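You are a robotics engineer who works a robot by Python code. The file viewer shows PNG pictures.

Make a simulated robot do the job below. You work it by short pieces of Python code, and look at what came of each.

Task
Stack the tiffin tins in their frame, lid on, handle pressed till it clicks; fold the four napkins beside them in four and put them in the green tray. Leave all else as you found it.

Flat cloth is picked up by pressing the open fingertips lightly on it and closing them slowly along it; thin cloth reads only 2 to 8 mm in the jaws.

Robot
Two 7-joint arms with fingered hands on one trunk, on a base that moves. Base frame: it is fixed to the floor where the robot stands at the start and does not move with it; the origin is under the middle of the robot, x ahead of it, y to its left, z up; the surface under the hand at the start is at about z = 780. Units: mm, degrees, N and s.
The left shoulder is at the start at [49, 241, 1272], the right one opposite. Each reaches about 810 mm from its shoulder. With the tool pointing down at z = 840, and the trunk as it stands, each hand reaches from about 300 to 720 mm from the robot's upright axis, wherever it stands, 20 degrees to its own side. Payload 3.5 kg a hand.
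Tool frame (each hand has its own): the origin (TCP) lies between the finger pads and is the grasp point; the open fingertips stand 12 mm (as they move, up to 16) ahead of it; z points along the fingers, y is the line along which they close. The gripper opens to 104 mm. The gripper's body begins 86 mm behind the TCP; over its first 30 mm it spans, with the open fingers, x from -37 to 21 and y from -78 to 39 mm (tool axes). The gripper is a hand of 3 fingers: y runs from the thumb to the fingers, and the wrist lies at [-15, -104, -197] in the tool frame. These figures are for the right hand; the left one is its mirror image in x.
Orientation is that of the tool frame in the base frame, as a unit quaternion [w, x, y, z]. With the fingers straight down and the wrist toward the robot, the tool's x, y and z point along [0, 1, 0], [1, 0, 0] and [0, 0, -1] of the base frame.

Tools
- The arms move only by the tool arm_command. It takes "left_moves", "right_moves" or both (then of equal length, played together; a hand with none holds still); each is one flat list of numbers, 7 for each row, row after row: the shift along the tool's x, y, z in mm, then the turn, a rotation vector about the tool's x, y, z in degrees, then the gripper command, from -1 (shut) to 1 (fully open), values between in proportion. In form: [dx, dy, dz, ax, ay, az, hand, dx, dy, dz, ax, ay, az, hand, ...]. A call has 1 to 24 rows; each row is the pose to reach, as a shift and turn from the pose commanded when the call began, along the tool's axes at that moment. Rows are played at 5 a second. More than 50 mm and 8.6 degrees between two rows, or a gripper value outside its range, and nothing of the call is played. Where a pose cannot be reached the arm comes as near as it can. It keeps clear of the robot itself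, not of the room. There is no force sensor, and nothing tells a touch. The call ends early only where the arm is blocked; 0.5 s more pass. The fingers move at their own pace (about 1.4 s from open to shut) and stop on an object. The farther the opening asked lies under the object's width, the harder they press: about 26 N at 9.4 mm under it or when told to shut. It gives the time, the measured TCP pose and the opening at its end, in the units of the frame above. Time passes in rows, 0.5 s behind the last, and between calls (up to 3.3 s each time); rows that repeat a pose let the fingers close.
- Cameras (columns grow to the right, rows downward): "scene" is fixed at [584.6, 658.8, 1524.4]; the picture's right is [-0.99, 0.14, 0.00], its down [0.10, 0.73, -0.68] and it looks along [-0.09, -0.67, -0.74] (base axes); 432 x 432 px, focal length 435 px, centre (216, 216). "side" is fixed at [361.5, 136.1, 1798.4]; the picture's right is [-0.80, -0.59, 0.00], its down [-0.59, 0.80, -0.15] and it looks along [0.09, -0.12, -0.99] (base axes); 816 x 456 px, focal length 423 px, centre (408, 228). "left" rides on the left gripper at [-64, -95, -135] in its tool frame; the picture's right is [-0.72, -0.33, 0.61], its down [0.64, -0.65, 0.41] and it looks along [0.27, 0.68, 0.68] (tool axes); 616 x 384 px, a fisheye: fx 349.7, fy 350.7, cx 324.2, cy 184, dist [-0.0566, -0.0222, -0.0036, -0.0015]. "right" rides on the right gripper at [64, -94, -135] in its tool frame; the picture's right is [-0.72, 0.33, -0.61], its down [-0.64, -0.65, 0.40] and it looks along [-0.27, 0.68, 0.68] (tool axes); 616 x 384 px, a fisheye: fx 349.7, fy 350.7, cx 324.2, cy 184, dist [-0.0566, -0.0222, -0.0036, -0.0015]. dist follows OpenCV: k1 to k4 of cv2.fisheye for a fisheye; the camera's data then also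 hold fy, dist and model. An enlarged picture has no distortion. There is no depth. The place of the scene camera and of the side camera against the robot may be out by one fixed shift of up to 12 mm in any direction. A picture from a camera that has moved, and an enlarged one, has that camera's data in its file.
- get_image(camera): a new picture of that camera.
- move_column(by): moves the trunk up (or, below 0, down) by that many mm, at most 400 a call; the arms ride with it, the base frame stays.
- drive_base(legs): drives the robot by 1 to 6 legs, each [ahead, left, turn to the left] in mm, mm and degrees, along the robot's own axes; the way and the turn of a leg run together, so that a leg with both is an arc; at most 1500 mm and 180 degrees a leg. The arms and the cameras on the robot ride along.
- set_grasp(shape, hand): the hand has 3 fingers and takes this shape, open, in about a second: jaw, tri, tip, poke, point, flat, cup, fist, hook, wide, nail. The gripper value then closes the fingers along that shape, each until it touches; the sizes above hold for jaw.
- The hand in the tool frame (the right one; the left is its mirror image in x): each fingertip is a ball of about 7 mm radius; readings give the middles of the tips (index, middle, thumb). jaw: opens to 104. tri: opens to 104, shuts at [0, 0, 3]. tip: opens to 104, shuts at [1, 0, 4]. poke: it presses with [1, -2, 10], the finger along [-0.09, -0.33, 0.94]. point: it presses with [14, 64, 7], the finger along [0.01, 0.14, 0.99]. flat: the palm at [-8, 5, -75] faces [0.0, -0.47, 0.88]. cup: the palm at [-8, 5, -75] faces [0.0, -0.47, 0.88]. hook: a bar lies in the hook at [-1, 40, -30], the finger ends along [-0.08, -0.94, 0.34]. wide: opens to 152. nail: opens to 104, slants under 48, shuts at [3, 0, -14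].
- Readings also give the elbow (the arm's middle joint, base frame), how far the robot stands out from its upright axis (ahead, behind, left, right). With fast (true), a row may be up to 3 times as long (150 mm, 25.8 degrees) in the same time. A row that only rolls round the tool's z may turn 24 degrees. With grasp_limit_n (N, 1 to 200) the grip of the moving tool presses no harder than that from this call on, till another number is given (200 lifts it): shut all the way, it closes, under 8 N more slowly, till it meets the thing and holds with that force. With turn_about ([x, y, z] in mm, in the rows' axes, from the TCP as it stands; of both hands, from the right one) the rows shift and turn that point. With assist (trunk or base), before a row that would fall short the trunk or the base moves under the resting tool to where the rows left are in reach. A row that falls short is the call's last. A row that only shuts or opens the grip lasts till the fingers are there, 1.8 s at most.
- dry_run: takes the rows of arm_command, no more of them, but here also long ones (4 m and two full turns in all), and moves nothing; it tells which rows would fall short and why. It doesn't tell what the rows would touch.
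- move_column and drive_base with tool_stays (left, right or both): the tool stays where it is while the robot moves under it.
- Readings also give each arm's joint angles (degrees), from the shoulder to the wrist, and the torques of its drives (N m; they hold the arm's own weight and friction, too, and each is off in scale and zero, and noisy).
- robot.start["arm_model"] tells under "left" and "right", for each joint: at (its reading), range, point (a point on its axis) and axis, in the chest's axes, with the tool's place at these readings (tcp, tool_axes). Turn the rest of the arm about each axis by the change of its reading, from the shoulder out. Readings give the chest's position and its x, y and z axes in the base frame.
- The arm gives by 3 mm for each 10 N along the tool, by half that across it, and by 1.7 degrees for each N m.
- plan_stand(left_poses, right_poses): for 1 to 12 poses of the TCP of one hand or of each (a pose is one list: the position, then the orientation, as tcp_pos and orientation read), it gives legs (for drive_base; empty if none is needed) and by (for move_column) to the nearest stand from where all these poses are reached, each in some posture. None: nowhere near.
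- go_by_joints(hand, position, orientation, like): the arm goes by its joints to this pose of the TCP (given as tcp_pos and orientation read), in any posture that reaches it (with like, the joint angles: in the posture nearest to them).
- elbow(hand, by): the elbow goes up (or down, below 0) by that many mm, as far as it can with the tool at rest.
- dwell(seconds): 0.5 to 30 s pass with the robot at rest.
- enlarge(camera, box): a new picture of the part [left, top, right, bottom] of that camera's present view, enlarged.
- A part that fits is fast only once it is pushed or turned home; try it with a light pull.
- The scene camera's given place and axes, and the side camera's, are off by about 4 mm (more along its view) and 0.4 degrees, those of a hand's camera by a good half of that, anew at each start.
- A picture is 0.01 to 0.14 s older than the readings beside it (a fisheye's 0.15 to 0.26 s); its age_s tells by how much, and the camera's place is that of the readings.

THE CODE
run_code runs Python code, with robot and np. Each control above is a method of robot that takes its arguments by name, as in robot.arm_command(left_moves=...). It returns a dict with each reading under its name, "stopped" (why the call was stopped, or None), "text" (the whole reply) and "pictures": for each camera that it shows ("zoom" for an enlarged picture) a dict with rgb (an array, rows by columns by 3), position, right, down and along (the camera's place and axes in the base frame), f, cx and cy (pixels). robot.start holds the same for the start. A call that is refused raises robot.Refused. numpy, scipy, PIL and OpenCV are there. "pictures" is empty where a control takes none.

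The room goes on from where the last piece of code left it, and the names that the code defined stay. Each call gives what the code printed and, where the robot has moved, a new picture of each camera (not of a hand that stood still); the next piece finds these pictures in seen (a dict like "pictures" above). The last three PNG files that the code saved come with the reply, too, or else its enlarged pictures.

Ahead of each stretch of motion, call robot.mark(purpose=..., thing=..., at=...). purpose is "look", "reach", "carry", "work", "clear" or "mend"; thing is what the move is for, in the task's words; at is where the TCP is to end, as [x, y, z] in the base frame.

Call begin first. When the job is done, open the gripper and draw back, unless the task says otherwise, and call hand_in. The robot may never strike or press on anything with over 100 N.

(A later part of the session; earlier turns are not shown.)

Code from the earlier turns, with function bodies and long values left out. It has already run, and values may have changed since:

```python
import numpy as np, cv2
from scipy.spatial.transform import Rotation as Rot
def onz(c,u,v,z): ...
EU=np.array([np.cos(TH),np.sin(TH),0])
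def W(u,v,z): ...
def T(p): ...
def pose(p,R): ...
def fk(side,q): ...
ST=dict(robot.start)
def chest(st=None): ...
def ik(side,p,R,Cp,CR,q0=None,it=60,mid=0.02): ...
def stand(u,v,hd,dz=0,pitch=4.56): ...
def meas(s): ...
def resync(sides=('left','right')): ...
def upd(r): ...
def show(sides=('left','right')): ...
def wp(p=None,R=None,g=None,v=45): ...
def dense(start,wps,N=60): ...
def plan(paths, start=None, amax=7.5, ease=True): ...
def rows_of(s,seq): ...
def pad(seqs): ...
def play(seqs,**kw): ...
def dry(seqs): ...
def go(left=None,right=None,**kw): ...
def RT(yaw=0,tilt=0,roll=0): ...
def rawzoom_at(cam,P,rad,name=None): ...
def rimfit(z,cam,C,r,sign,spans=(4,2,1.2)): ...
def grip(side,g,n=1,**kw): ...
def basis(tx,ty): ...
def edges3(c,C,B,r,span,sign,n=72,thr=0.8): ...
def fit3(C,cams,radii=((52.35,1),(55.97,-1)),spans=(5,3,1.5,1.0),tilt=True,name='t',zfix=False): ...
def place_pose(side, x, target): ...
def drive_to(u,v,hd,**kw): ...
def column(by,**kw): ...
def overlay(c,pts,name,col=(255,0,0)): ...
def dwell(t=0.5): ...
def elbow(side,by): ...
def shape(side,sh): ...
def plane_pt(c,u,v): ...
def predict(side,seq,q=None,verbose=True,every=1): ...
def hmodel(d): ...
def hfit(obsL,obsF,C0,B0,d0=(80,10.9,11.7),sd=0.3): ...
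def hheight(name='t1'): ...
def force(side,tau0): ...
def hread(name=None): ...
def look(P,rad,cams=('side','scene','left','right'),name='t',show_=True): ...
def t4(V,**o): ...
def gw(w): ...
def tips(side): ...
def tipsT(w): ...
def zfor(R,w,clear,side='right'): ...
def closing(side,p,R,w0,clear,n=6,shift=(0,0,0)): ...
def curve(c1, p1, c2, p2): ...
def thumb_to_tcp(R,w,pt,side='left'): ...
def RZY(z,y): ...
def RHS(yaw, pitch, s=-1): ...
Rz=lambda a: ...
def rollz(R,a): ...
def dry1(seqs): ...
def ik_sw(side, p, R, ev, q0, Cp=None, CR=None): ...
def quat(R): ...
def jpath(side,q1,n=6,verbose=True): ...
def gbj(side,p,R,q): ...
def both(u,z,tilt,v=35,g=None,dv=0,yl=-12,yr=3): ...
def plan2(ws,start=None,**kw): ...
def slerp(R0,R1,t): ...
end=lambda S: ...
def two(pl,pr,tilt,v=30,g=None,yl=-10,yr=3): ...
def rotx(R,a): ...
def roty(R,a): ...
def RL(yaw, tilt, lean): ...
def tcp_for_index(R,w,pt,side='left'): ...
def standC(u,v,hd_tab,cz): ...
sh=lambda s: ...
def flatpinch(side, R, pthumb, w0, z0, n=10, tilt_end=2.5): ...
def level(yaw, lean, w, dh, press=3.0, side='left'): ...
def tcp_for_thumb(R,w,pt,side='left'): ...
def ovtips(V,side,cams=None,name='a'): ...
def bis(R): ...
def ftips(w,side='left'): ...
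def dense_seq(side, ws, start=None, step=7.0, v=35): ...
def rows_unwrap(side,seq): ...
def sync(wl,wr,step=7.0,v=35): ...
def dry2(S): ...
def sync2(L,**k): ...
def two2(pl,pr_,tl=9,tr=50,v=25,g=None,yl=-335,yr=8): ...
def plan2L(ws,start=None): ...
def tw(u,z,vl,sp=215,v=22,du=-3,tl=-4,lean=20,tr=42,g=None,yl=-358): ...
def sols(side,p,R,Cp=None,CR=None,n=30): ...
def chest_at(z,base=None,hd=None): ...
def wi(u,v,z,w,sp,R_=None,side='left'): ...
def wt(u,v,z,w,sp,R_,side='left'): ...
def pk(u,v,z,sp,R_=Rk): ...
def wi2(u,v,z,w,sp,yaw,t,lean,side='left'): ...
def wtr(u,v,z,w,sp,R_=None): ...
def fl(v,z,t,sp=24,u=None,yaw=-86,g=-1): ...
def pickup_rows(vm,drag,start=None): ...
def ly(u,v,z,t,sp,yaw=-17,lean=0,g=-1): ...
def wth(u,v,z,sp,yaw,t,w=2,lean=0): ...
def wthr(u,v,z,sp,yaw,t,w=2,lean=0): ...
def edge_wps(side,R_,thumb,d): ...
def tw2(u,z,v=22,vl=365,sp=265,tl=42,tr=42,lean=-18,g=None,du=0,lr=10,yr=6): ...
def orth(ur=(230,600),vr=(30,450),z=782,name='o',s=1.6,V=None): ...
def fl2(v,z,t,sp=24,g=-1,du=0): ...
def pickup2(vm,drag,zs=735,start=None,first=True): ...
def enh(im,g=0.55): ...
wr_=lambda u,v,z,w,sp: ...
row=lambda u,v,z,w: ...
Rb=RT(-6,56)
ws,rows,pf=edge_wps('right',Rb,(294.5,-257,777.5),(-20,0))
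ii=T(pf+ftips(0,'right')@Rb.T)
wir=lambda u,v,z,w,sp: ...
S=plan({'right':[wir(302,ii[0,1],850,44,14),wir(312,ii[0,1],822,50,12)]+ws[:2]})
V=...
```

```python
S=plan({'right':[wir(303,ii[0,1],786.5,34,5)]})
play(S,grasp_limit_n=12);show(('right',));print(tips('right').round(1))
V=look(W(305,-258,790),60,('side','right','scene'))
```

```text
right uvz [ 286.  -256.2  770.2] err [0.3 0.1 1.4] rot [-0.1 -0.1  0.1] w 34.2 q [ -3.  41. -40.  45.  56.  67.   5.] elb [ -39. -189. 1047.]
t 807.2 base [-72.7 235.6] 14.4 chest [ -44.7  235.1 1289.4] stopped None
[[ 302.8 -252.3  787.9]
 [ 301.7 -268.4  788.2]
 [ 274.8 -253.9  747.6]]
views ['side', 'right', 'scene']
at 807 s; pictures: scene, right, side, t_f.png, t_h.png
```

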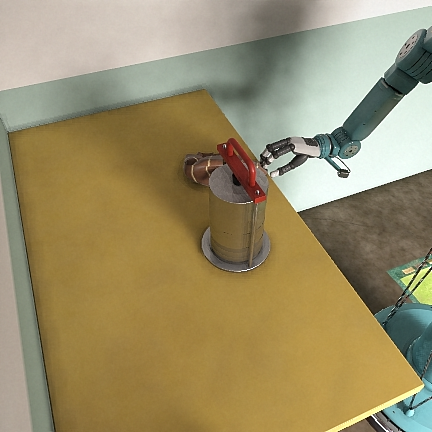

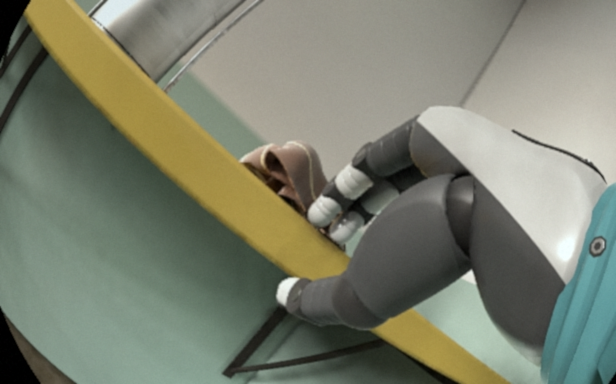

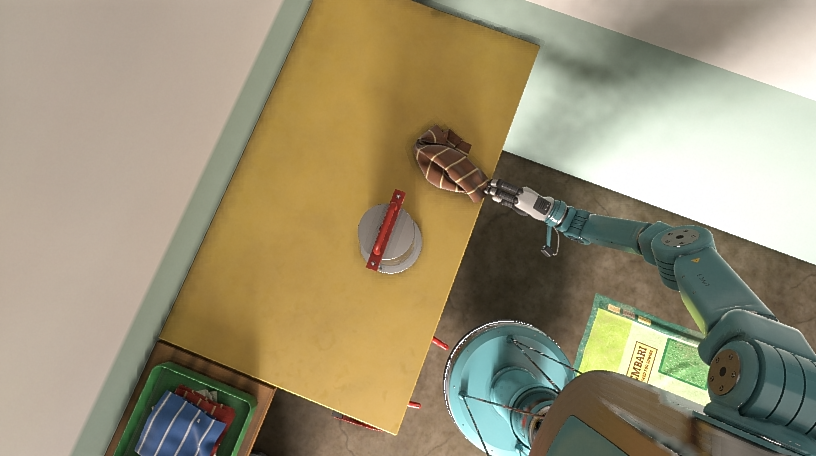

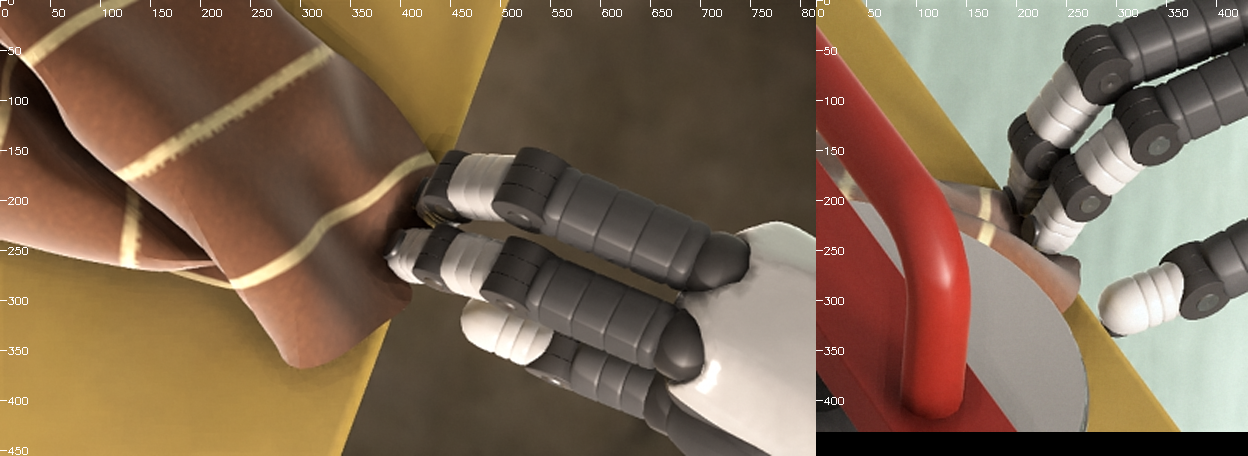

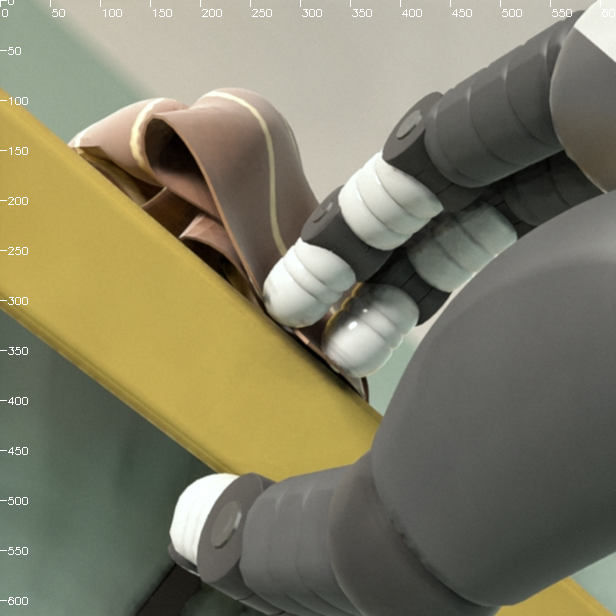

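```python
S=plan({'right':[wir(304,ii[0,1],806,44,10),wir(312,ii[0,1],824,52,10)]})
play(S,grasp_limit_n=12);show(('right',));print(tips('right').round(1))
V=look(W(308,-258,790),55,('side','right','scene'))
```

```text
right uvz [ 289.3 -255.6  798.9] err [-0.4  0.1  0. ] rot [-0.1  0.1  0.2] w 50.3 q [-10.  47. -36.  59.  61.  62.  -1.] elb [ -61. -213. 1070.]
t 808.7 base [-72.7 235.6] 14.4 chest [ -44.7  234.7 1289.3] stopped None
[[ 311.3 -252.   824.1]
 [ 310.  -269.2  823.4]
 [ 272.2 -254.9  768.9]]
views ['side', 'right', 'scene']
at 809 s; pictures: scene, right, side, t_f.png, t_h.png
```

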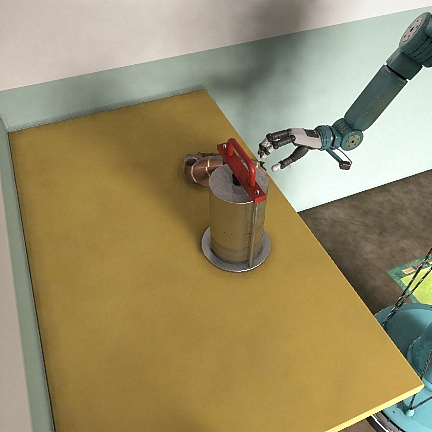

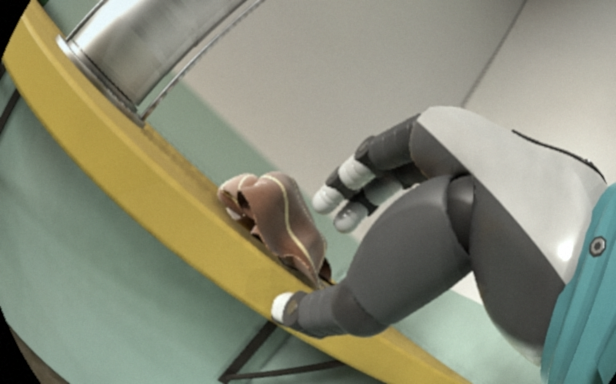

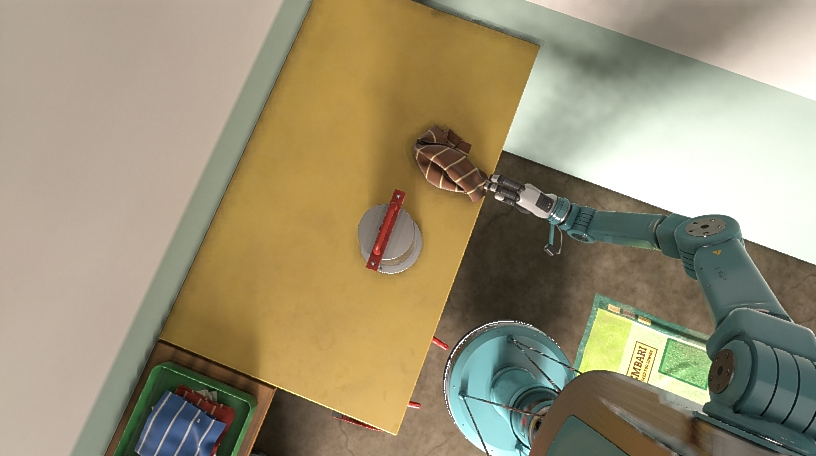

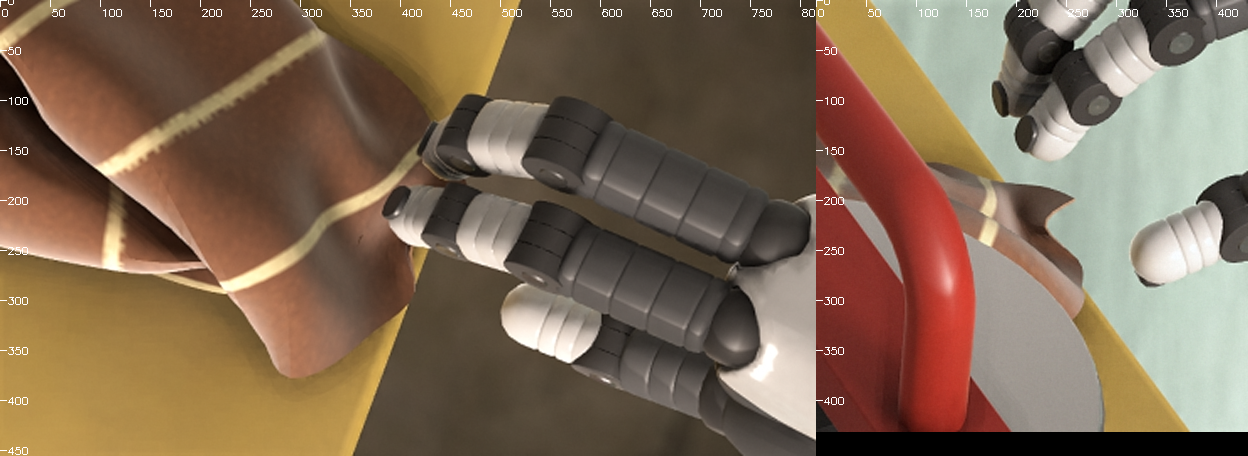

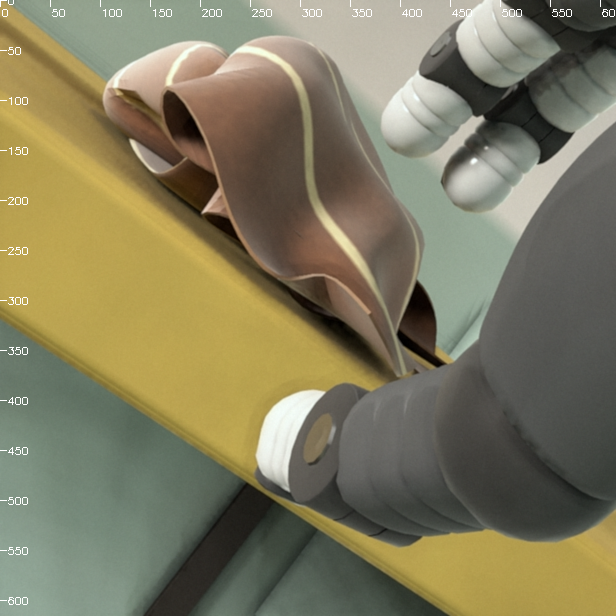

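```python
print('tip',t4(V,right=(372,317),scene=(258,199)))
print('hem kink',t4(V,right=(327,277),scene=(229,222)))
print('hem low',t4(V,right=(282,278),scene=(268,262)))
curve(V['right'],[(402,373),(385,310),(360,260),(315,205),(305,130)],V['side'],[(430,140),(420,152),(380,192),(335,212),(300,250),(225,290)])
curve(V['right'],[(282,278),(250,255),(225,200),(205,140)],V['side'],[(412,250),(413,295),(380,330),(330,368),(290,377)])
curve(V['right'],[(402,373),(390,345),(380,330)],V['scene'],[(258,199),(240,190),(215,185),(190,182),(170,177)])
```

```text
tip (array([ 294.2, -263.4,  789.9]), array([0.2, 0.2]))
hem kink (array([ 305.9, -257. ,  790.4]), array([0.3, 0.3]))
hem low (array([ 299.6, -246.4,  784.8]), array([0.8, 0.8]))
(402, 373) [ 310.  -284.3  784. ] 1.1
(385, 310) [ 313.3 -275.3  792. ] 0.1
(360, 260) [ 317.3 -265.7  796.7] 0.0
(315, 205) [ 326.8 -254.   799.7] 0.0
(305, 130) [ 330.8 -242.9  810.6] 0.0
(282, 278) [ 302.7 -248.3  785.1] 0.0
(250, 255) [ 303.5 -240.9  784.9] 0.1
(225, 200) [ 307.7 -231.6  789.6] 0.1
(205, 140) [ 312.6 -222.7  795.8] 0.0
(402, 373) [ 306.5 -283.4  784.6] 0.0
(390, 345) [ 299.3 -273.1  787.8] 0.0
(380, 330) [ 295.7 -267.4  789. ] 0.0
at 809 s; pictures: none, as the robot has not moved
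```

```python
print([T(onz(V['right'],*p,783)).round() for p in[(292,293),(315,310),(340,325),(203,213)]])
ws,rows,pf=edge_wps('right',Rb,(294.5,-260,777.5),(-12,0));iv=T(pf+ftips(0,'right')@Rb.T)[0,1]
S=plan({'right':[wir(319,iv,812,48,8),wir(317.5,iv,797,42,6),wir(316,iv,786.5,38,5),wir(303.5,iv,786.5,32,4)]})
for p,R_,g in S['right']: print(T(p+ftips((g+1)*52,'right')@R_.T)[[0,2]].round().ravel())
play(S,grasp_limit_n=12);show(('right',));print(tips('right').round(1))
V=look(W(305,-258,790),55,('side','right','scene'))
```

```text
[array([ 319., -259.,  783.]), array([ 320., -266.,  783.]), array([ 330., -278.,  783.]), array([ 347., -242.,  783.])]
[ 315. -253.  821.  277. -255.  767.]
[ 319. -255.  814.  282. -257.  762.]
[ 319. -255.  807.  283. -257.  757.]
[ 318. -255.  801.  284. -257.  753.]
[ 317. -255.  794.  285. -258.  749.]
[ 317. -255.  789.  285. -258.  745.]
[ 314. -255.  786.  284. -258.  744.]
[ 310. -255.  786.  281. -258.  745.]
[ 306. -255.  786.  277. -258.  747.]
[ 304. -255.  786.  276. -258.  748.]
right uvz [ 286.7 -258.7  770.6] err [-0.1  0.6  0.9] rot [-0.  -0.   0.2] w 31.5 q [ -3.  41. -39.  44.  56.  67.   6.] elb [ -39. -188. 1047.]
t 811.2 base [-72.7 235.6] 14.4 chest [ -44.8  235.  1289.4] stopped None
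[[ 304.2 -254.3  788.8]
 [ 301.7 -271.5  787.9]
 [ 277.6 -258.3  751.5]]
views ['side', 'right', 'scene']
at 811 s; pictures: scene, right, side, t_f.png, t_h.png
```

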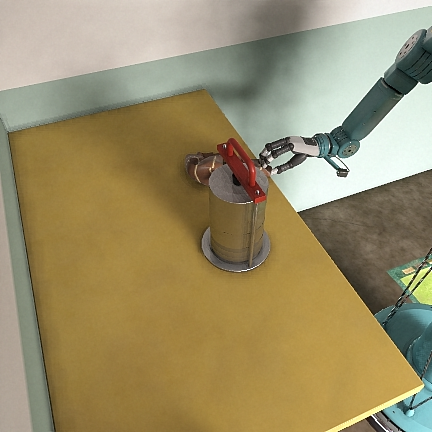

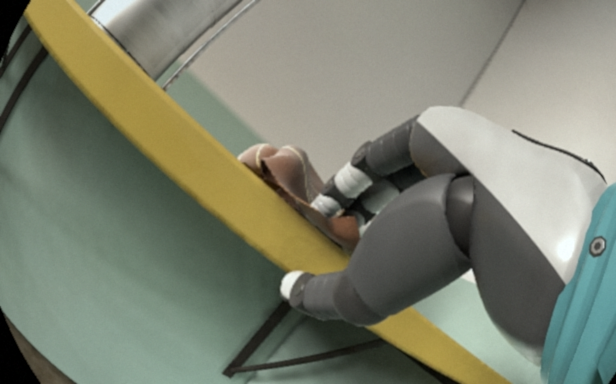

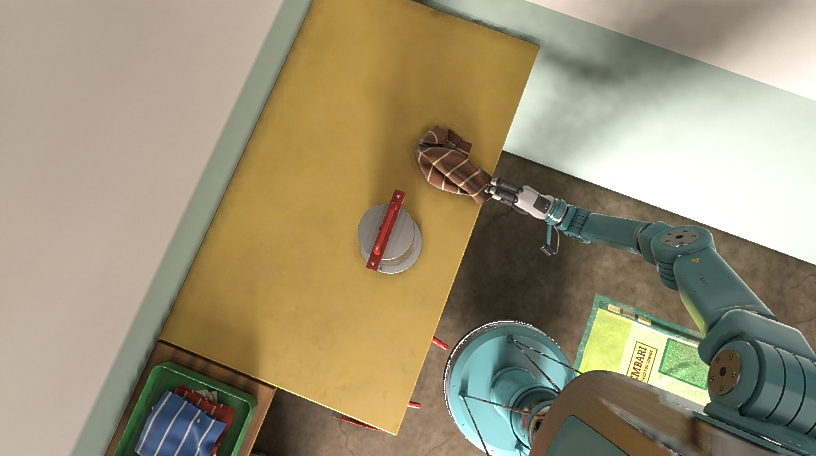

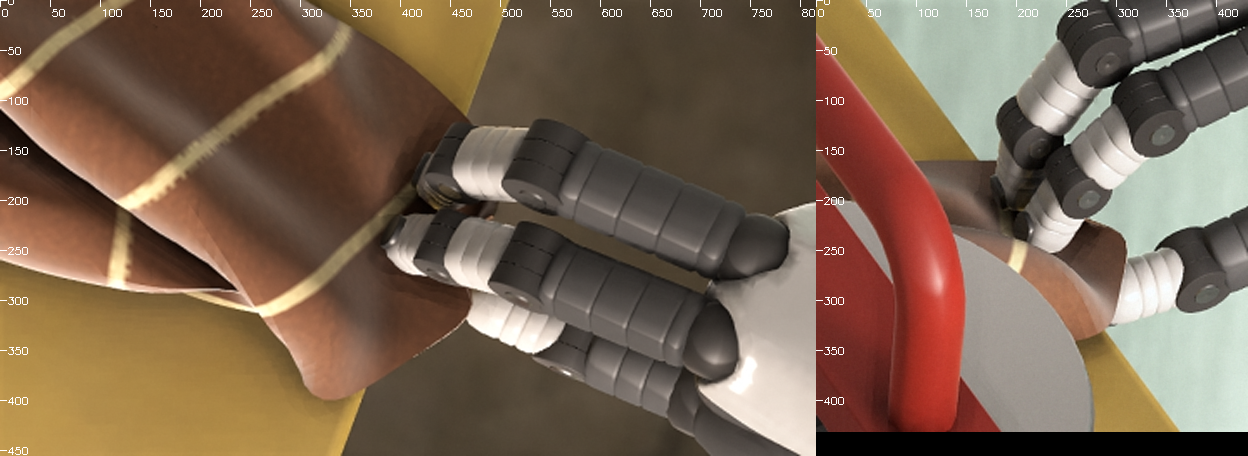

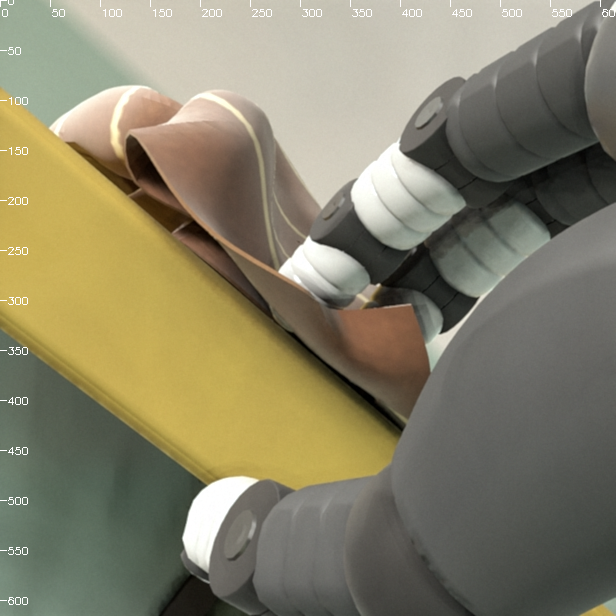

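```python
robot.mark(purpose='reach',thing='brown napkin',at=pf.tolist())
p,R_,g=rows[-1]
S={'right':rows+[(p+3*R_[:,1]-1.5*EU,R_,-1),(p+4*R_[:,1]-2*EU,R_,-1)]}
play(S,grasp_limit_n=12);print(tips('right').round(1))
robot.mark(purpose='carry',thing='brown napkin',at=W(300,-260,840).tolist())
play(plan({'right':[wp(W(300,-260,835),RT(-6,54),-1,14)]}));show(('right',));print(tips('right').round(1))
V=look(W(310,-258,825),70,('side','right','scene'))
```

```text
[[ 304.  -253.2  792.1]
 [ 302.  -271.1  791.5]
 [ 294.8 -259.5  780.7]]
right uvz [ 299.9 -259.7  835.2] err [-0.1  0.3  0.2] rot [-0.2 -0.1 -0.1] w 0.0 q [-15.  54. -33.  73.  69.  57.  -8.] elb [ -70. -242. 1103.]
t 814.4 base [-72.7 235.6] 14.4 chest [ -44.8  234.8 1290.2] stopped None
[[ 305.9 -252.1  835.3]
 [ 304.2 -271.1  834.6]
 [ 297.8 -259.3  824.9]]
views ['side', 'right', 'scene']
at 815 s; pictures: scene, right, side, t_f.png, t_h.png
```

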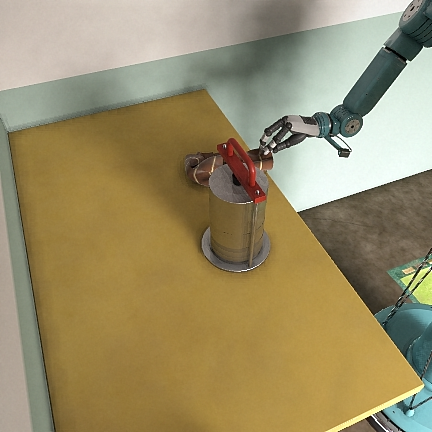

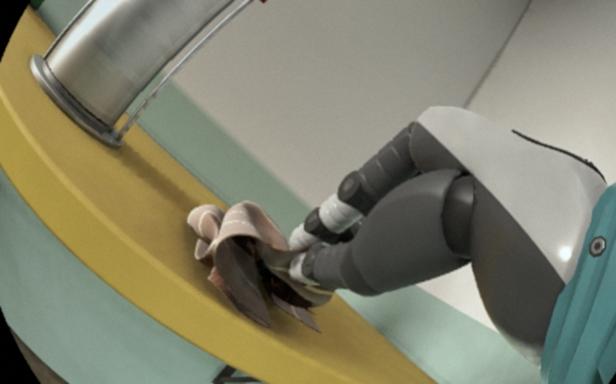

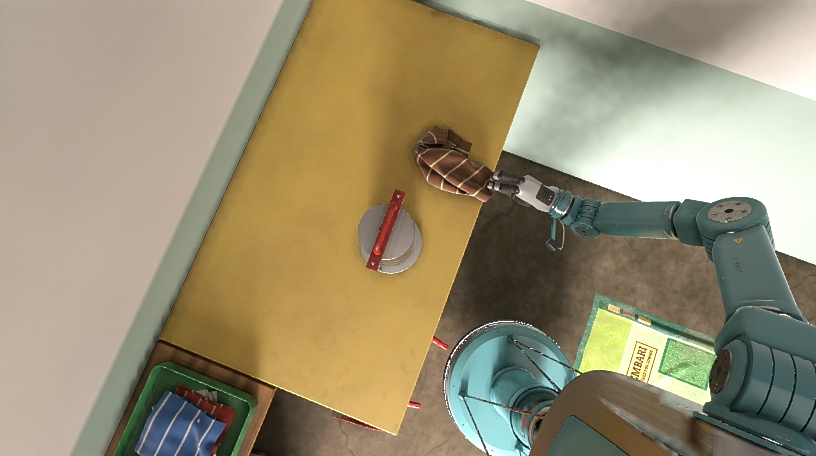

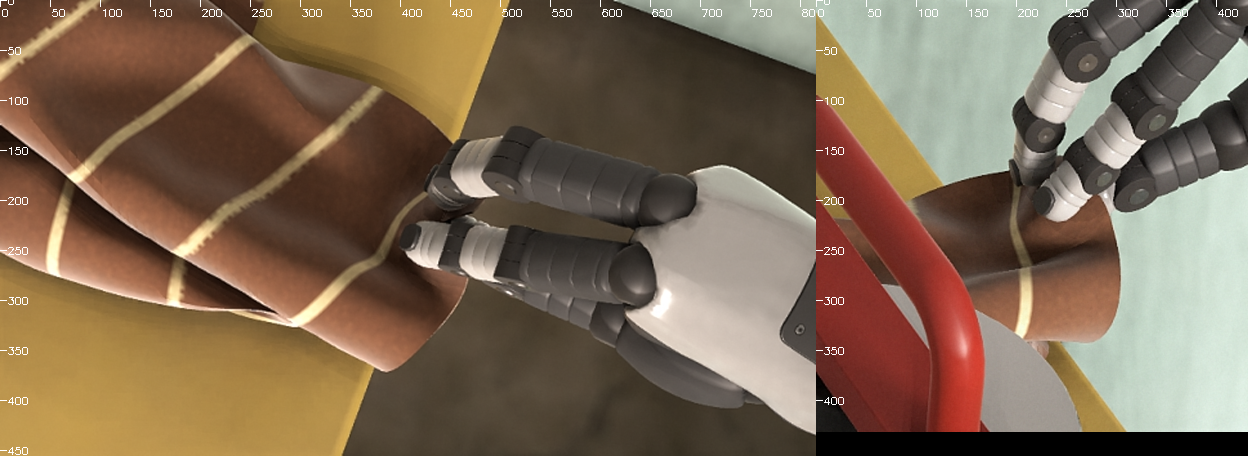

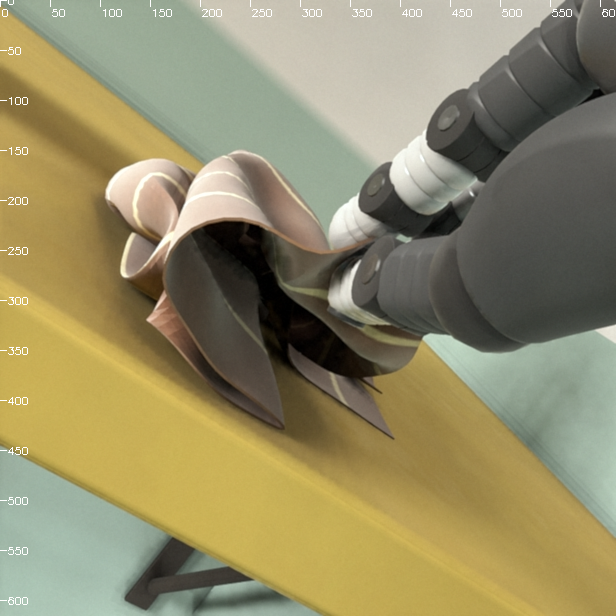

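```python
robot.mark(purpose='carry',thing='brown napkin',at=W(300,120,1165).tolist())
column(84);show()
S=plan({'right':[wp(W(300,-255,1030),RT(-6,46),-1,32),wp(W(285,-200,1150),RT(-2,42),-1,32),wp(W(275,-40,1170),RT(4,42),-1,36),wp(W(320,110,1165),RT(10,42),-1,28)]})
o=predict('right',S['right'],every=2);dry2(S)
```

```text
left uvz [ 371.5  488.2 1134.2] err [0. 0. 0.] rot [0. 0. 0.] w 39.8 q [-19.   2.   3. 136.  -3. -27.   6.] elb [-113.  488. 1081.]
right uvz [ 300.4 -259.8  918.5] err [0. 0. 0.] rot [0. 0. 0.] w 0.0 q [-21.  42. -10.  71.  45.  44.   2.] elb [-107. -204. 1153.]
t 816.1 base [-72.7 235.6] 14.4 chest [ -58.1  235.  1373.6] stopped None
r 0 [ 300. -260.  938.] e 0.0 mg 40 elb [-121. -212. 1166.] wr [  80. -252.  975.] frame 215 [-26.  44.  -6.  79.  48.  39.  -1.]
r 2 [ 300. -257. 1001.] e 0.0 mg 28 elb [-160. -217. 1191.] wr [  84. -249. 1057.] frame 213 [-38.  44.  12. 100.  56.  19.  -9.]
r 4 [ 298. -249. 1063.] e 0.0 mg 25 elb [-185. -195. 1185.] wr [  85. -243. 1130.] frame 218 [-41.  37.  27. 115.  57.  -1. -12.]
r 6 [ 291. -226. 1122.] e 0.0 mg 16 elb [-195. -178. 1176.] wr [  80. -227. 1196.] frame 229 [-41.  32.  37. 128.  53. -19.  -6.]
r 8 [ 282. -174. 1157.] e 0.0 mg 4 elb [-197. -160. 1163.] wr [  72. -186. 1234.] frame 227 [-39.  28.  39. 140.  47. -30.  -1.]
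r 10 [ 277. -104. 1167.] e 20.5 mg 0 elb [-187. -116. 1131.] wr [  74. -147. 1226.] frame 214 [-34.  19.  32. 144.  51. -34. -12.]
r 12 [ 275.  -34. 1170.] e 44.8 mg 0 elb [-182.  -64. 1111.] wr [  82. -101. 1197.] frame 214 [-31.  10.  21. 144.  52. -32. -26.]
r 14 [ 284.   20. 1170.] e 49.8 mg 0 elb [-152. -166. 1140.] wr [  94.  -38. 1184.] frame 216 [-29.  33.  -7. 144. -26. -26.  51.]
r 16 [ 303.   72. 1168.] e 37.9 mg 0 elb [  31. -237. 1191.] wr [ 112.   30. 1200.] frame 222 [ 21.  54. -66. 144. -44. -69.  82.]
r 18 [ 320.  110. 1165.] e 18.0 mg 0 elb [  54. -197. 1158.] wr [ 125.   66. 1224.] frame 229 [ 23.  44. -62. 144. -34. -74.  68.]
19 right hand would fall short: row 10, 11, 12, 13, 14, 15, 16, 17, 18, 19 (row 10: joint 4 at its end (1 is at the shoulder); short by 7.0 mm and 0.0 degrees; the last pose is in reach with the trunk moved by 50.0 mm; with assist the robot looks for a
at 816 s; pictures: scene, right, left, side
```

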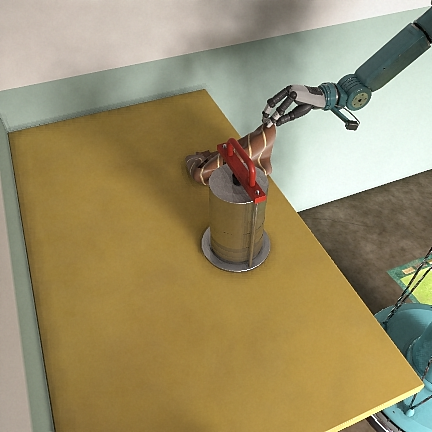

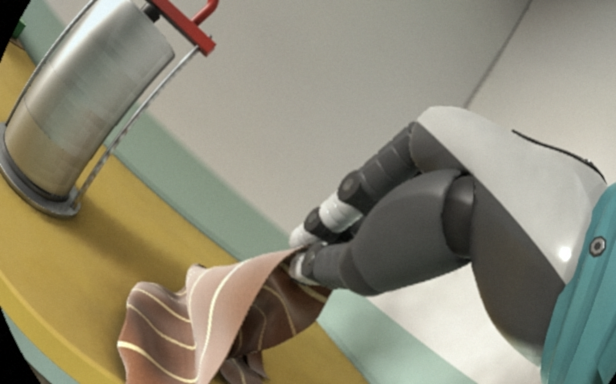

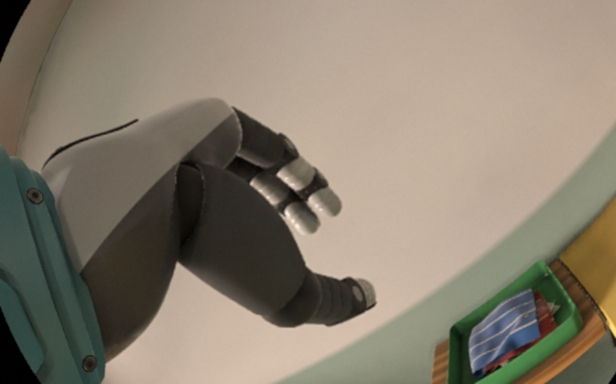

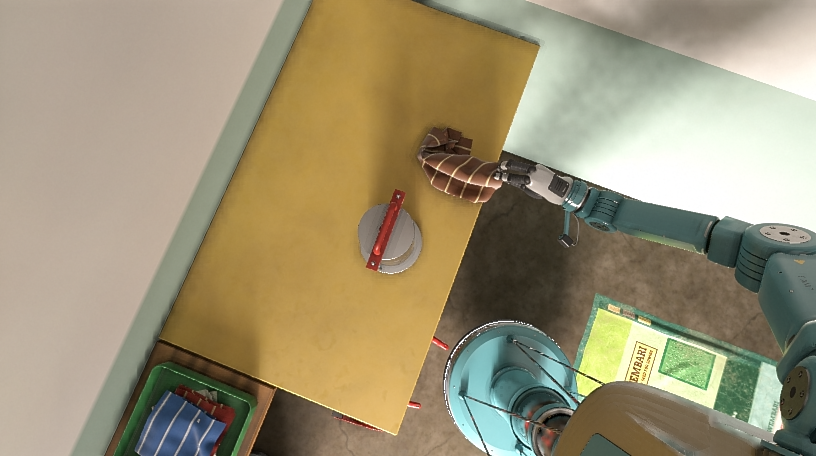

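```python
S=plan({'right':[wp(W(298,-262,1030),RT(-6,44),-1,32),wp(W(288,-235,1110),RT(-2,42),-1,30),wp(W(292,-70,1085),RT(6,44),-1,36),wp(W(335,80,1105),RT(14,44),-1,32),wp(W(410,160,1190),RT(16,42),-1,24)]})
o=predict('right',S['right'],every=2);dry2(S)
```

```text
r 0 [ 300. -261.  938.] e 0.0 mg 40 elb [-122. -213. 1167.] wr [  80. -253.  977.] frame 216 [-26.  44.  -5.  80.  48.  38.  -1.]
r 2 [ 299. -262. 1001.] e 0.0 mg 28 elb [-161. -219. 1194.] wr [  85. -255. 1064.] frame 218 [-38.  44.  13. 100.  56.  16.  -9.]
r 4 [ 295. -258. 1062.] e 0.0 mg 23 elb [-185. -206. 1197.] wr [  84. -254. 1135.] frame 226 [-43.  40.  28. 114.  58.  -1. -10.]
r 6 [ 288. -231. 1110.] e 0.0 mg 20 elb [-199. -203. 1205.] wr [  78. -240. 1186.] frame 228 [-46.  38.  36. 124.  58. -11.  -7.]
r 8 [ 289. -160. 1097.] e 0.0 mg 13 elb [-200. -163. 1168.] wr [  79. -183. 1170.] frame 184 [-41.  29.  28. 131.  49. -15. -10.]
r 10 [ 291.  -90. 1086.] e 0.0 mg 9 elb [-198. -114. 1137.] wr [  81. -124. 1155.] frame 155 [-37.  20.  18. 135.  40. -19. -13.]
r 12 [ 298.  -25. 1087.] e 0.0 mg 6 elb [-186.  -72. 1115.] wr [  91.  -71. 1156.] frame 148 [-33.  12.  10. 138.  32. -24. -16.]
r 14 [ 316.   36. 1095.] e 0.0 mg 5 elb [-160.  -30. 1095.] wr [ 111.  -23. 1164.] frame 154 [-26.   5.   1. 139.  25. -31. -18.]
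r 16 [ 340.   89. 1108.] e 0.0 mg 7 elb [-125.   14. 1082.] wr [ 138.   22. 1178.] frame 173 [-20.  -3.  -6. 137.  16. -37. -20.]
r 18 [ 364.  122. 1133.] e 0.0 mg 8 elb [ -86.   43. 1077.] wr [ 164.   51. 1204.] frame 194 [-12.  -8. -10. 136.   9. -45. -18.]
r 20 [ 390.  146. 1164.] e 0.0 mg 10 elb [ -34.   46. 1074.] wr [ 191.   74. 1238.] frame 215 [ -2.  -8. -15. 134.   0. -53. -10.]
r 22 [ 410.  160. 1190.] e 0.0 mg 13 elb [  10.   45. 1079.] wr [ 213.   88. 1267.] frame 234 [  6.  -8. -18. 131.  -3. -59.  -4.]
23 every row is in reach
at 816 s; pictures: scene, side
```

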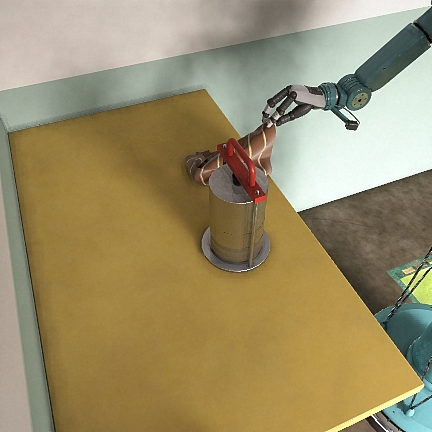

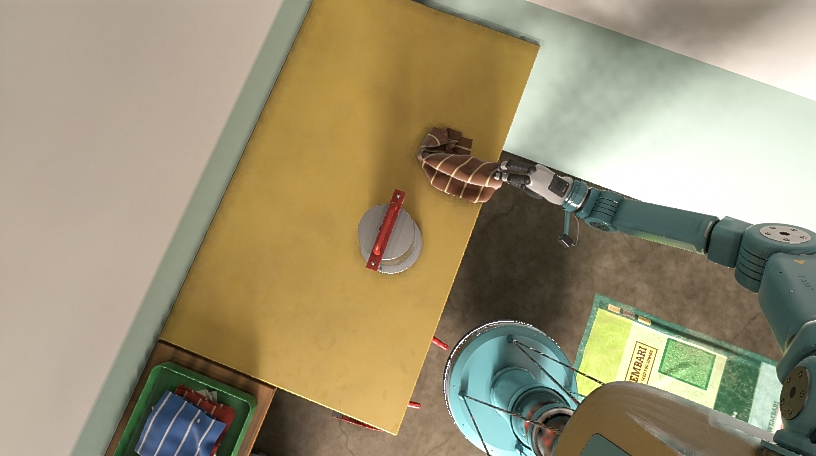

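```python
S1={'right':S['right'][:7]};S2={'right':S['right'][7:]}
play(S);show()
V=look(W(400,160,980),230)
```

```text
left uvz [ 371.3  488.2 1135.2] err [-0.2  0.1  1. ] rot [ 0.1 -0.1  0. ] w 39.8 q [-18.   2.   3. 136.  -3. -27.   6.] elb [-113.  489. 1080.]
right uvz [ 410.6  159.1 1192.2] err [ 0.6 -0.9  2.2] rot [ 0.1 -0.1 -0.2] w 0.0 q [ 16.  12. -30. 132.  -8. -62.  22.] elb [  52.  -53. 1088.]
t 821.2 base [-72.7 235.6] 14.4 chest [ -58.3  234.9 1373.3] stopped None
views ['side', 'scene', 'left', 'right']
at 824 s; pictures: scene, right, side, t_f.png, t_h.png
```

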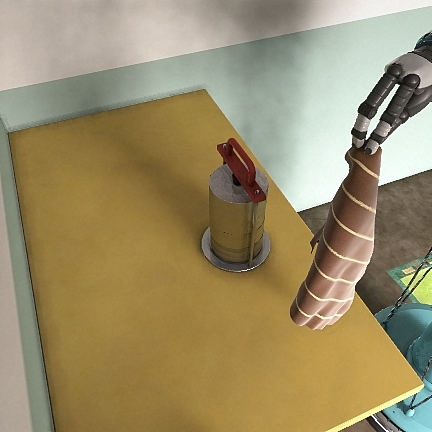

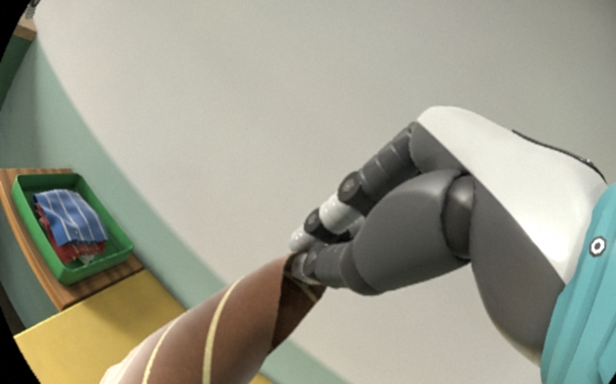

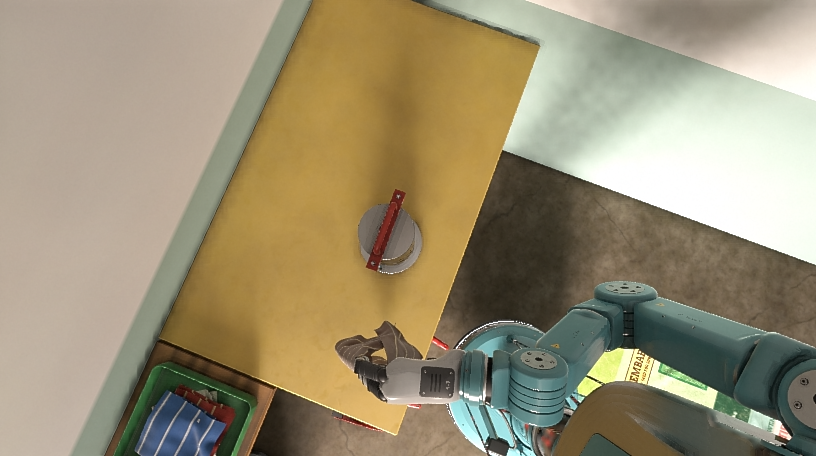

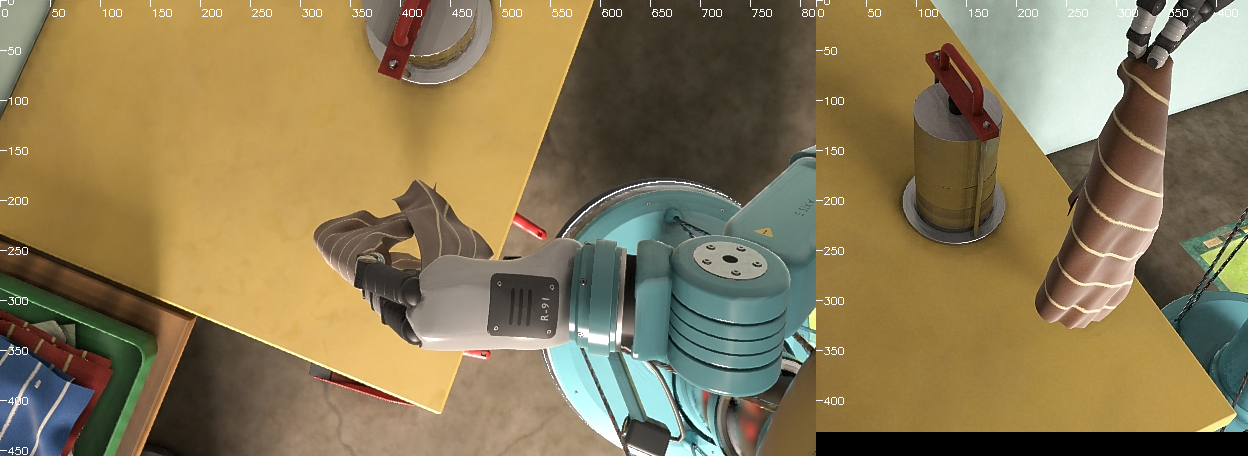

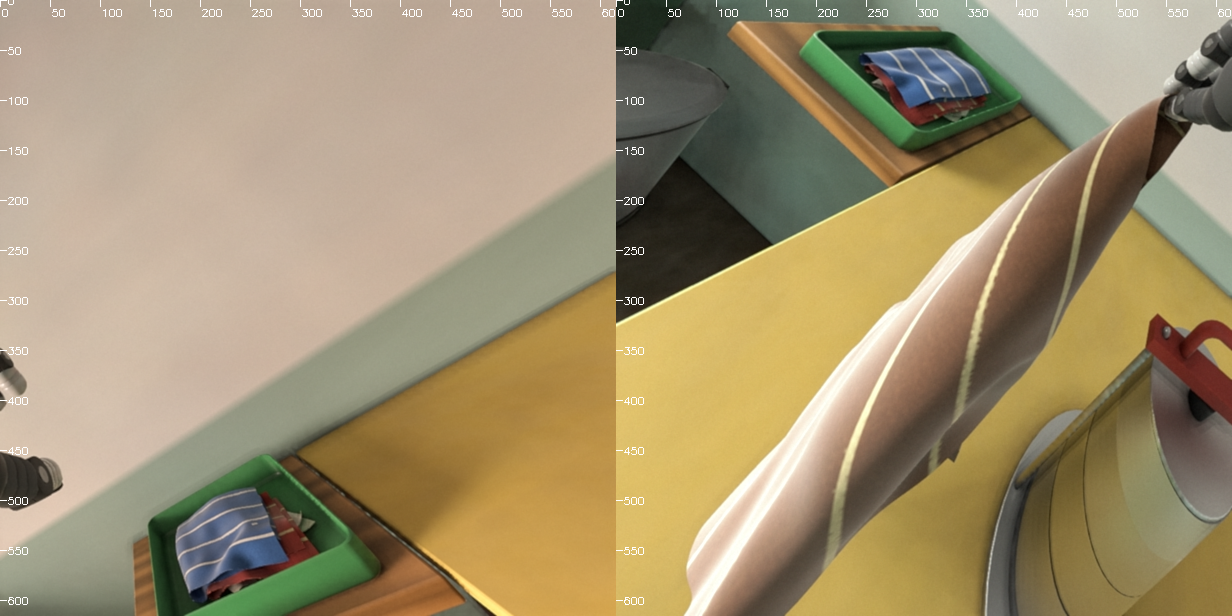

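```python
V=look(W(400,130,930),110)
print(hread())
```

```text
views ['side', 'scene', 'right']
None
at 824 s; pictures: t_f.png, t_h.png
```

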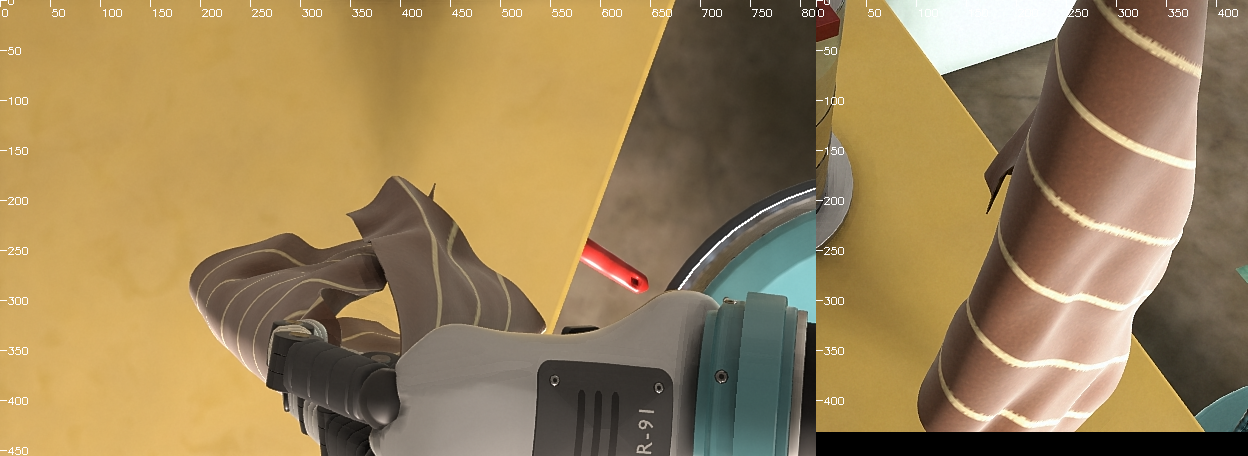

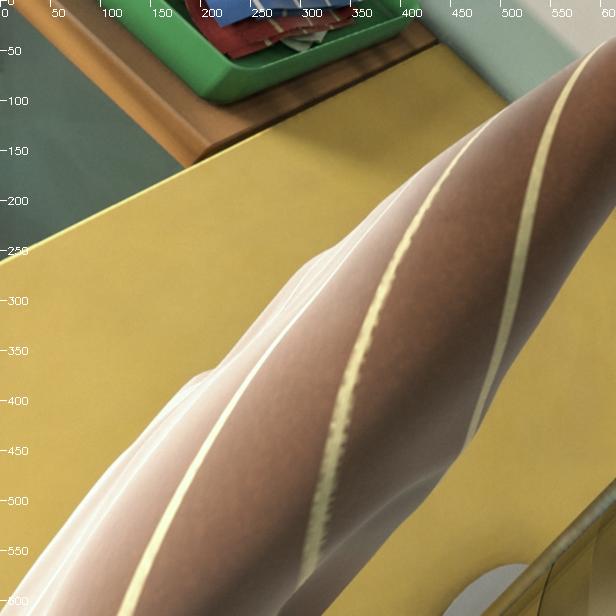

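```python
for s_ in[(346,213),(395,177),(435,184),(368,241)]:
    for c_ in[(171,213),(169,175),(196,170)]:
        print(s_,c_,t4(V,side=s_,scene=c_))
V2=look(W(405,105,915),55,('side','scene','right'),name='u');hread('h')
```

```text
(346, 213) (171, 213) (array([430.5, 133.9, 950.7]), array([0.4, 0.4]))
(346, 213) (169, 175) (array([431.1, 129.5, 975.8]), array([1.9, 1.9]))
(346, 213) (196, 170) (array([426.2, 132.7, 982.9]), array([4.2, 4.2]))
(395, 177) (171, 213) (array([414.1, 113.6, 918.4]), array([2.1, 2.1]))
(395, 177) (169, 175) (array([415.3, 109.6, 945.9]), array([0.3, 0.3]))
(395, 177) (196, 170) (array([410.2, 113.1, 953.8]), array([6.1, 6.1]))
(435, 184) (171, 213) (array([399.1, 106.9, 900.7]), array([4.4, 4.4]))
(435, 184) (169, 175) (array([400.9, 103.1, 929.7]), array([6.7, 6.7]))
(435, 184) (196, 170) (array([395.6, 106.6, 937.4]), array([0., 0.]))
(368, 241) (171, 213) (array([422.3, 137.4, 948.3]), array([8., 8.]))
(368, 241) (169, 175) (array([423.3, 132.9, 973.8]), array([10., 10.]))
(368, 241) (196, 170) (array([418.2, 135.9, 980.3]), array([3.8, 3.8]))
views ['side', 'scene']
at 824 s; pictures: u_f.png, h.png
```

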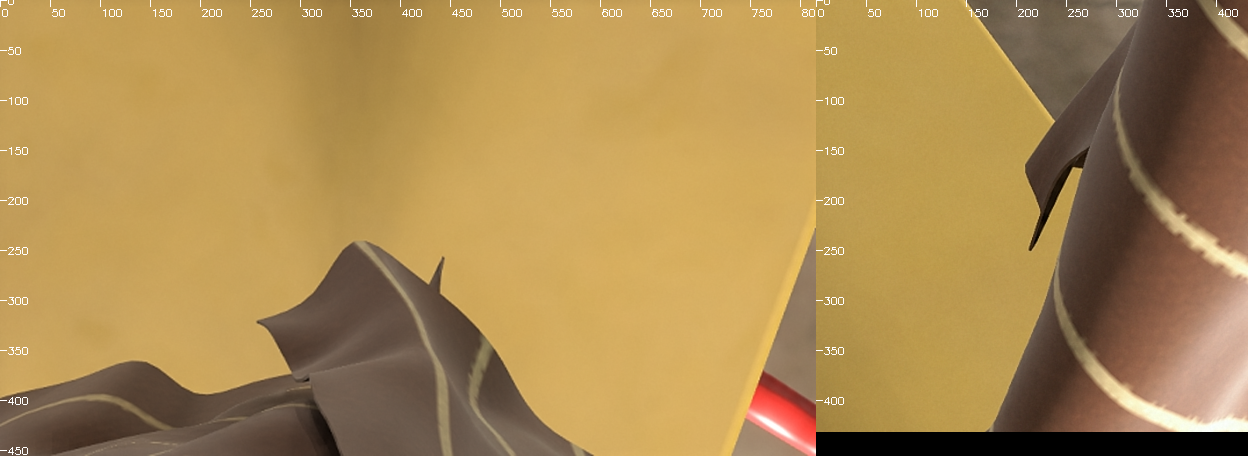

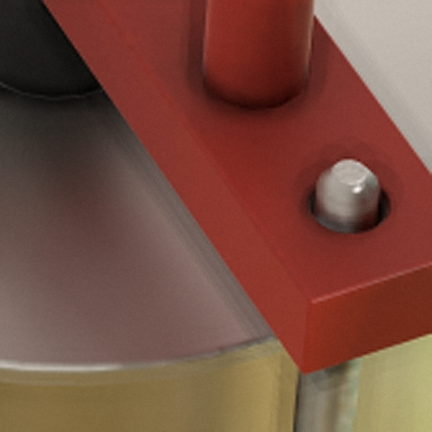

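```python
def rollz_(R,a): return R@Rot.from_euler('z',a,degrees=True).as_matrix()
def desc(R):
    g=R.T@[0,0,-1];y=T(R[:,1]);return round(np.degrees(np.arctan2(g[0],g[2]))),round(np.degrees(np.arctan2(y[1],y[0]))),round(np.degrees(np.arcsin(y[2])))
print(T(RT(0,42)[:,0]).round(2),desc(RT(16,42)))
q0=np.array(ST['right_joint angles'])
for yaw,t,ro in[(0,60,-40),(0,70,-45),(-10,70,-45),(-10,75,-35),(-20,75,-35),(-10,80,-30),(0,80,-30),(-20,70,-50)]:
    R_=rollz_(RT(yaw,t),ro)
    for P in[(420,160,1195),(440,200,1195)]:
        q,e,mg,pts=ik('right',W(*P),R_,*chest(),q0=q0)
        print(yaw,t,ro,'lam,az,el',desc(R_),P,'e',round(e,1),'mg',round(mg),q.round(),'elb',T(pts[3]).round(),'wr',T(pts[5]).round())
```

```text
[-0.  1.  0.] (0, 16, 42)
0 60 -40 lam,az,el (48, 59, 42) (420, 160, 1195) e 0.0 mg 16 [ 19.  25. -40. 128. -16. -44.   8.] elb [  59. -116. 1109.] wr [ 214.   81. 1233.]
0 60 -40 lam,az,el (48, 59, 42) (440, 200, 1195) e 0.0 mg 23 [ 23.  17. -43. 121. -19. -45.   8.] elb [  83.  -78. 1106.] wr [ 234.  121. 1233.]
0 70 -45 lam,az,el (63, 71, 42) (420, 160, 1195) e 0.0 mg 18 [ 15.  26. -39. 126. -27. -31.   9.] elb [  39. -121. 1104.] wr [ 213.   75. 1203.]
0 70 -45 lam,az,el (63, 71, 42) (440, 200, 1195) e 0.0 mg 25 [ 20.  18. -43. 119. -30. -33.   8.] elb [  66.  -84. 1101.] wr [ 233.  115. 1203.]
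-10 70 -45 lam,az,el (63, 61, 42) (420, 160, 1195) e 0.0 mg 19 [ 13.  18. -42. 125. -41. -41.  11.] elb [  36.  -83. 1090.] wr [ 202.  113. 1203.]
-10 70 -45 lam,az,el (63, 61, 42) (440, 200, 1195) e 0.0 mg 27 [ 19.  12. -46. 117. -44. -42.  12.] elb [  63.  -49. 1092.] wr [ 222.  153. 1203.]
-10 75 -35 lam,az,el (65, 60, 52) (420, 160, 1195) e 0.0 mg 24 [ 10.  16. -43. 120. -65. -37.  36.] elb [  21.  -71. 1084.] wr [ 200.  125. 1172.]
-10 75 -35 lam,az,el (65, 60, 52) (440, 200, 1195) e 0.0 mg 32 [ 18.  12. -50. 112. -67. -42.  39.] elb [  59.  -48. 1090.] wr [ 220.  165. 1172.]
-20 75 -35 lam,az,el (65, 50, 52) (420, 160, 1195) e 0.0 mg 28 [ 15.  13. -51. 116. -72. -53.  37.] elb [  44.  -54. 1086.] wr [ 198.  164. 1172.]
-20 75 -35 lam,az,el (65, 50, 52) (440, 200, 1195) e 0.0 mg 31 [ 23.   8. -57. 107. -72. -58.  40.] elb [  81.  -28. 1097.] wr [ 218.  204. 1172.]
-10 80 -30 lam,az,el (71, 63, 59) (420, 160, 1195) e 0.0 mg 29 [  7.  13. -41. 115. -86. -34.  54.] elb [   8.  -56. 1078.] wr [ 203.  132. 1148.]
-10 80 -30 lam,az,el (71, 63, 59) (440, 200, 1195) e 0.0 mg 35 [ 18.  12. -52. 107. -83. -44.  55.] elb [  60.  -48. 1090.] wr [ 223.  172. 1148.]
0 80 -30 lam,az,el (71, 73, 59) (420, 160, 1195) e 0.0 mg 27 [  8.  20. -39. 117. -83. -25.  62.] elb [  11.  -91. 1087.] wr [ 211.   95. 1148.]
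0 80 -30 lam,az,el (71, 73, 59) (440, 200, 1195) e 0.0 mg 34 [ 15.  15. -45. 110. -83. -29.  61.] elb [  46.  -67. 1089.] wr [ 231.  135. 1148.]
-20 70 -50 lam,az,el (65, 54, 37) (420, 160, 1195) e 0.0 mg 21 [ 17.  14. -47. 123. -48. -53.   9.] elb [  52.  -61. 1090.] wr [ 197.  146. 1210.]
-20 70 -50 lam,az,el (65, 54, 37) (440, 200, 1195) e 0.0 mg 29 [ 22.   8. -51. 115. -50. -55.  11.] elb [  78.  -29. 1096.] wr [ 217.  186. 1210.]
at 824 s; pictures: none, as the robot has not moved
```

```python
RHold=rollz_(RT(-10,70),-45)
robot.mark(purpose='work',thing='brown napkin',at=W(430,200,1195).tolist())
S=plan({'right':[wp(W(430,200,1195),RHold,-1,20)]},amax=5.5)
if dry2(S):
    play(S);show()
```

```text
10 every row is in reach
left uvz [ 371.4  488.3 1135.1] err [-0.1  0.1  0.9] rot [ 0.1 -0.1  0. ] w 39.8 q [-19.   2.   3. 136.  -3. -26.   6.] elb [-113.  489. 1081.]
right uvz [ 430.8  198.6 1196.7] err [ 0.8 -1.4  1.7] rot [ 0.2  0.3 -0.1] w 0.0 q [ 18.  12. -46. 119. -44. -44.  12.] elb [  58.  -51. 1091.]
t 826.0 base [-72.7 235.6] 14.4 chest [ -58.2  235.  1374. ] stopped None
at 826 s; pictures: scene, right, side
```

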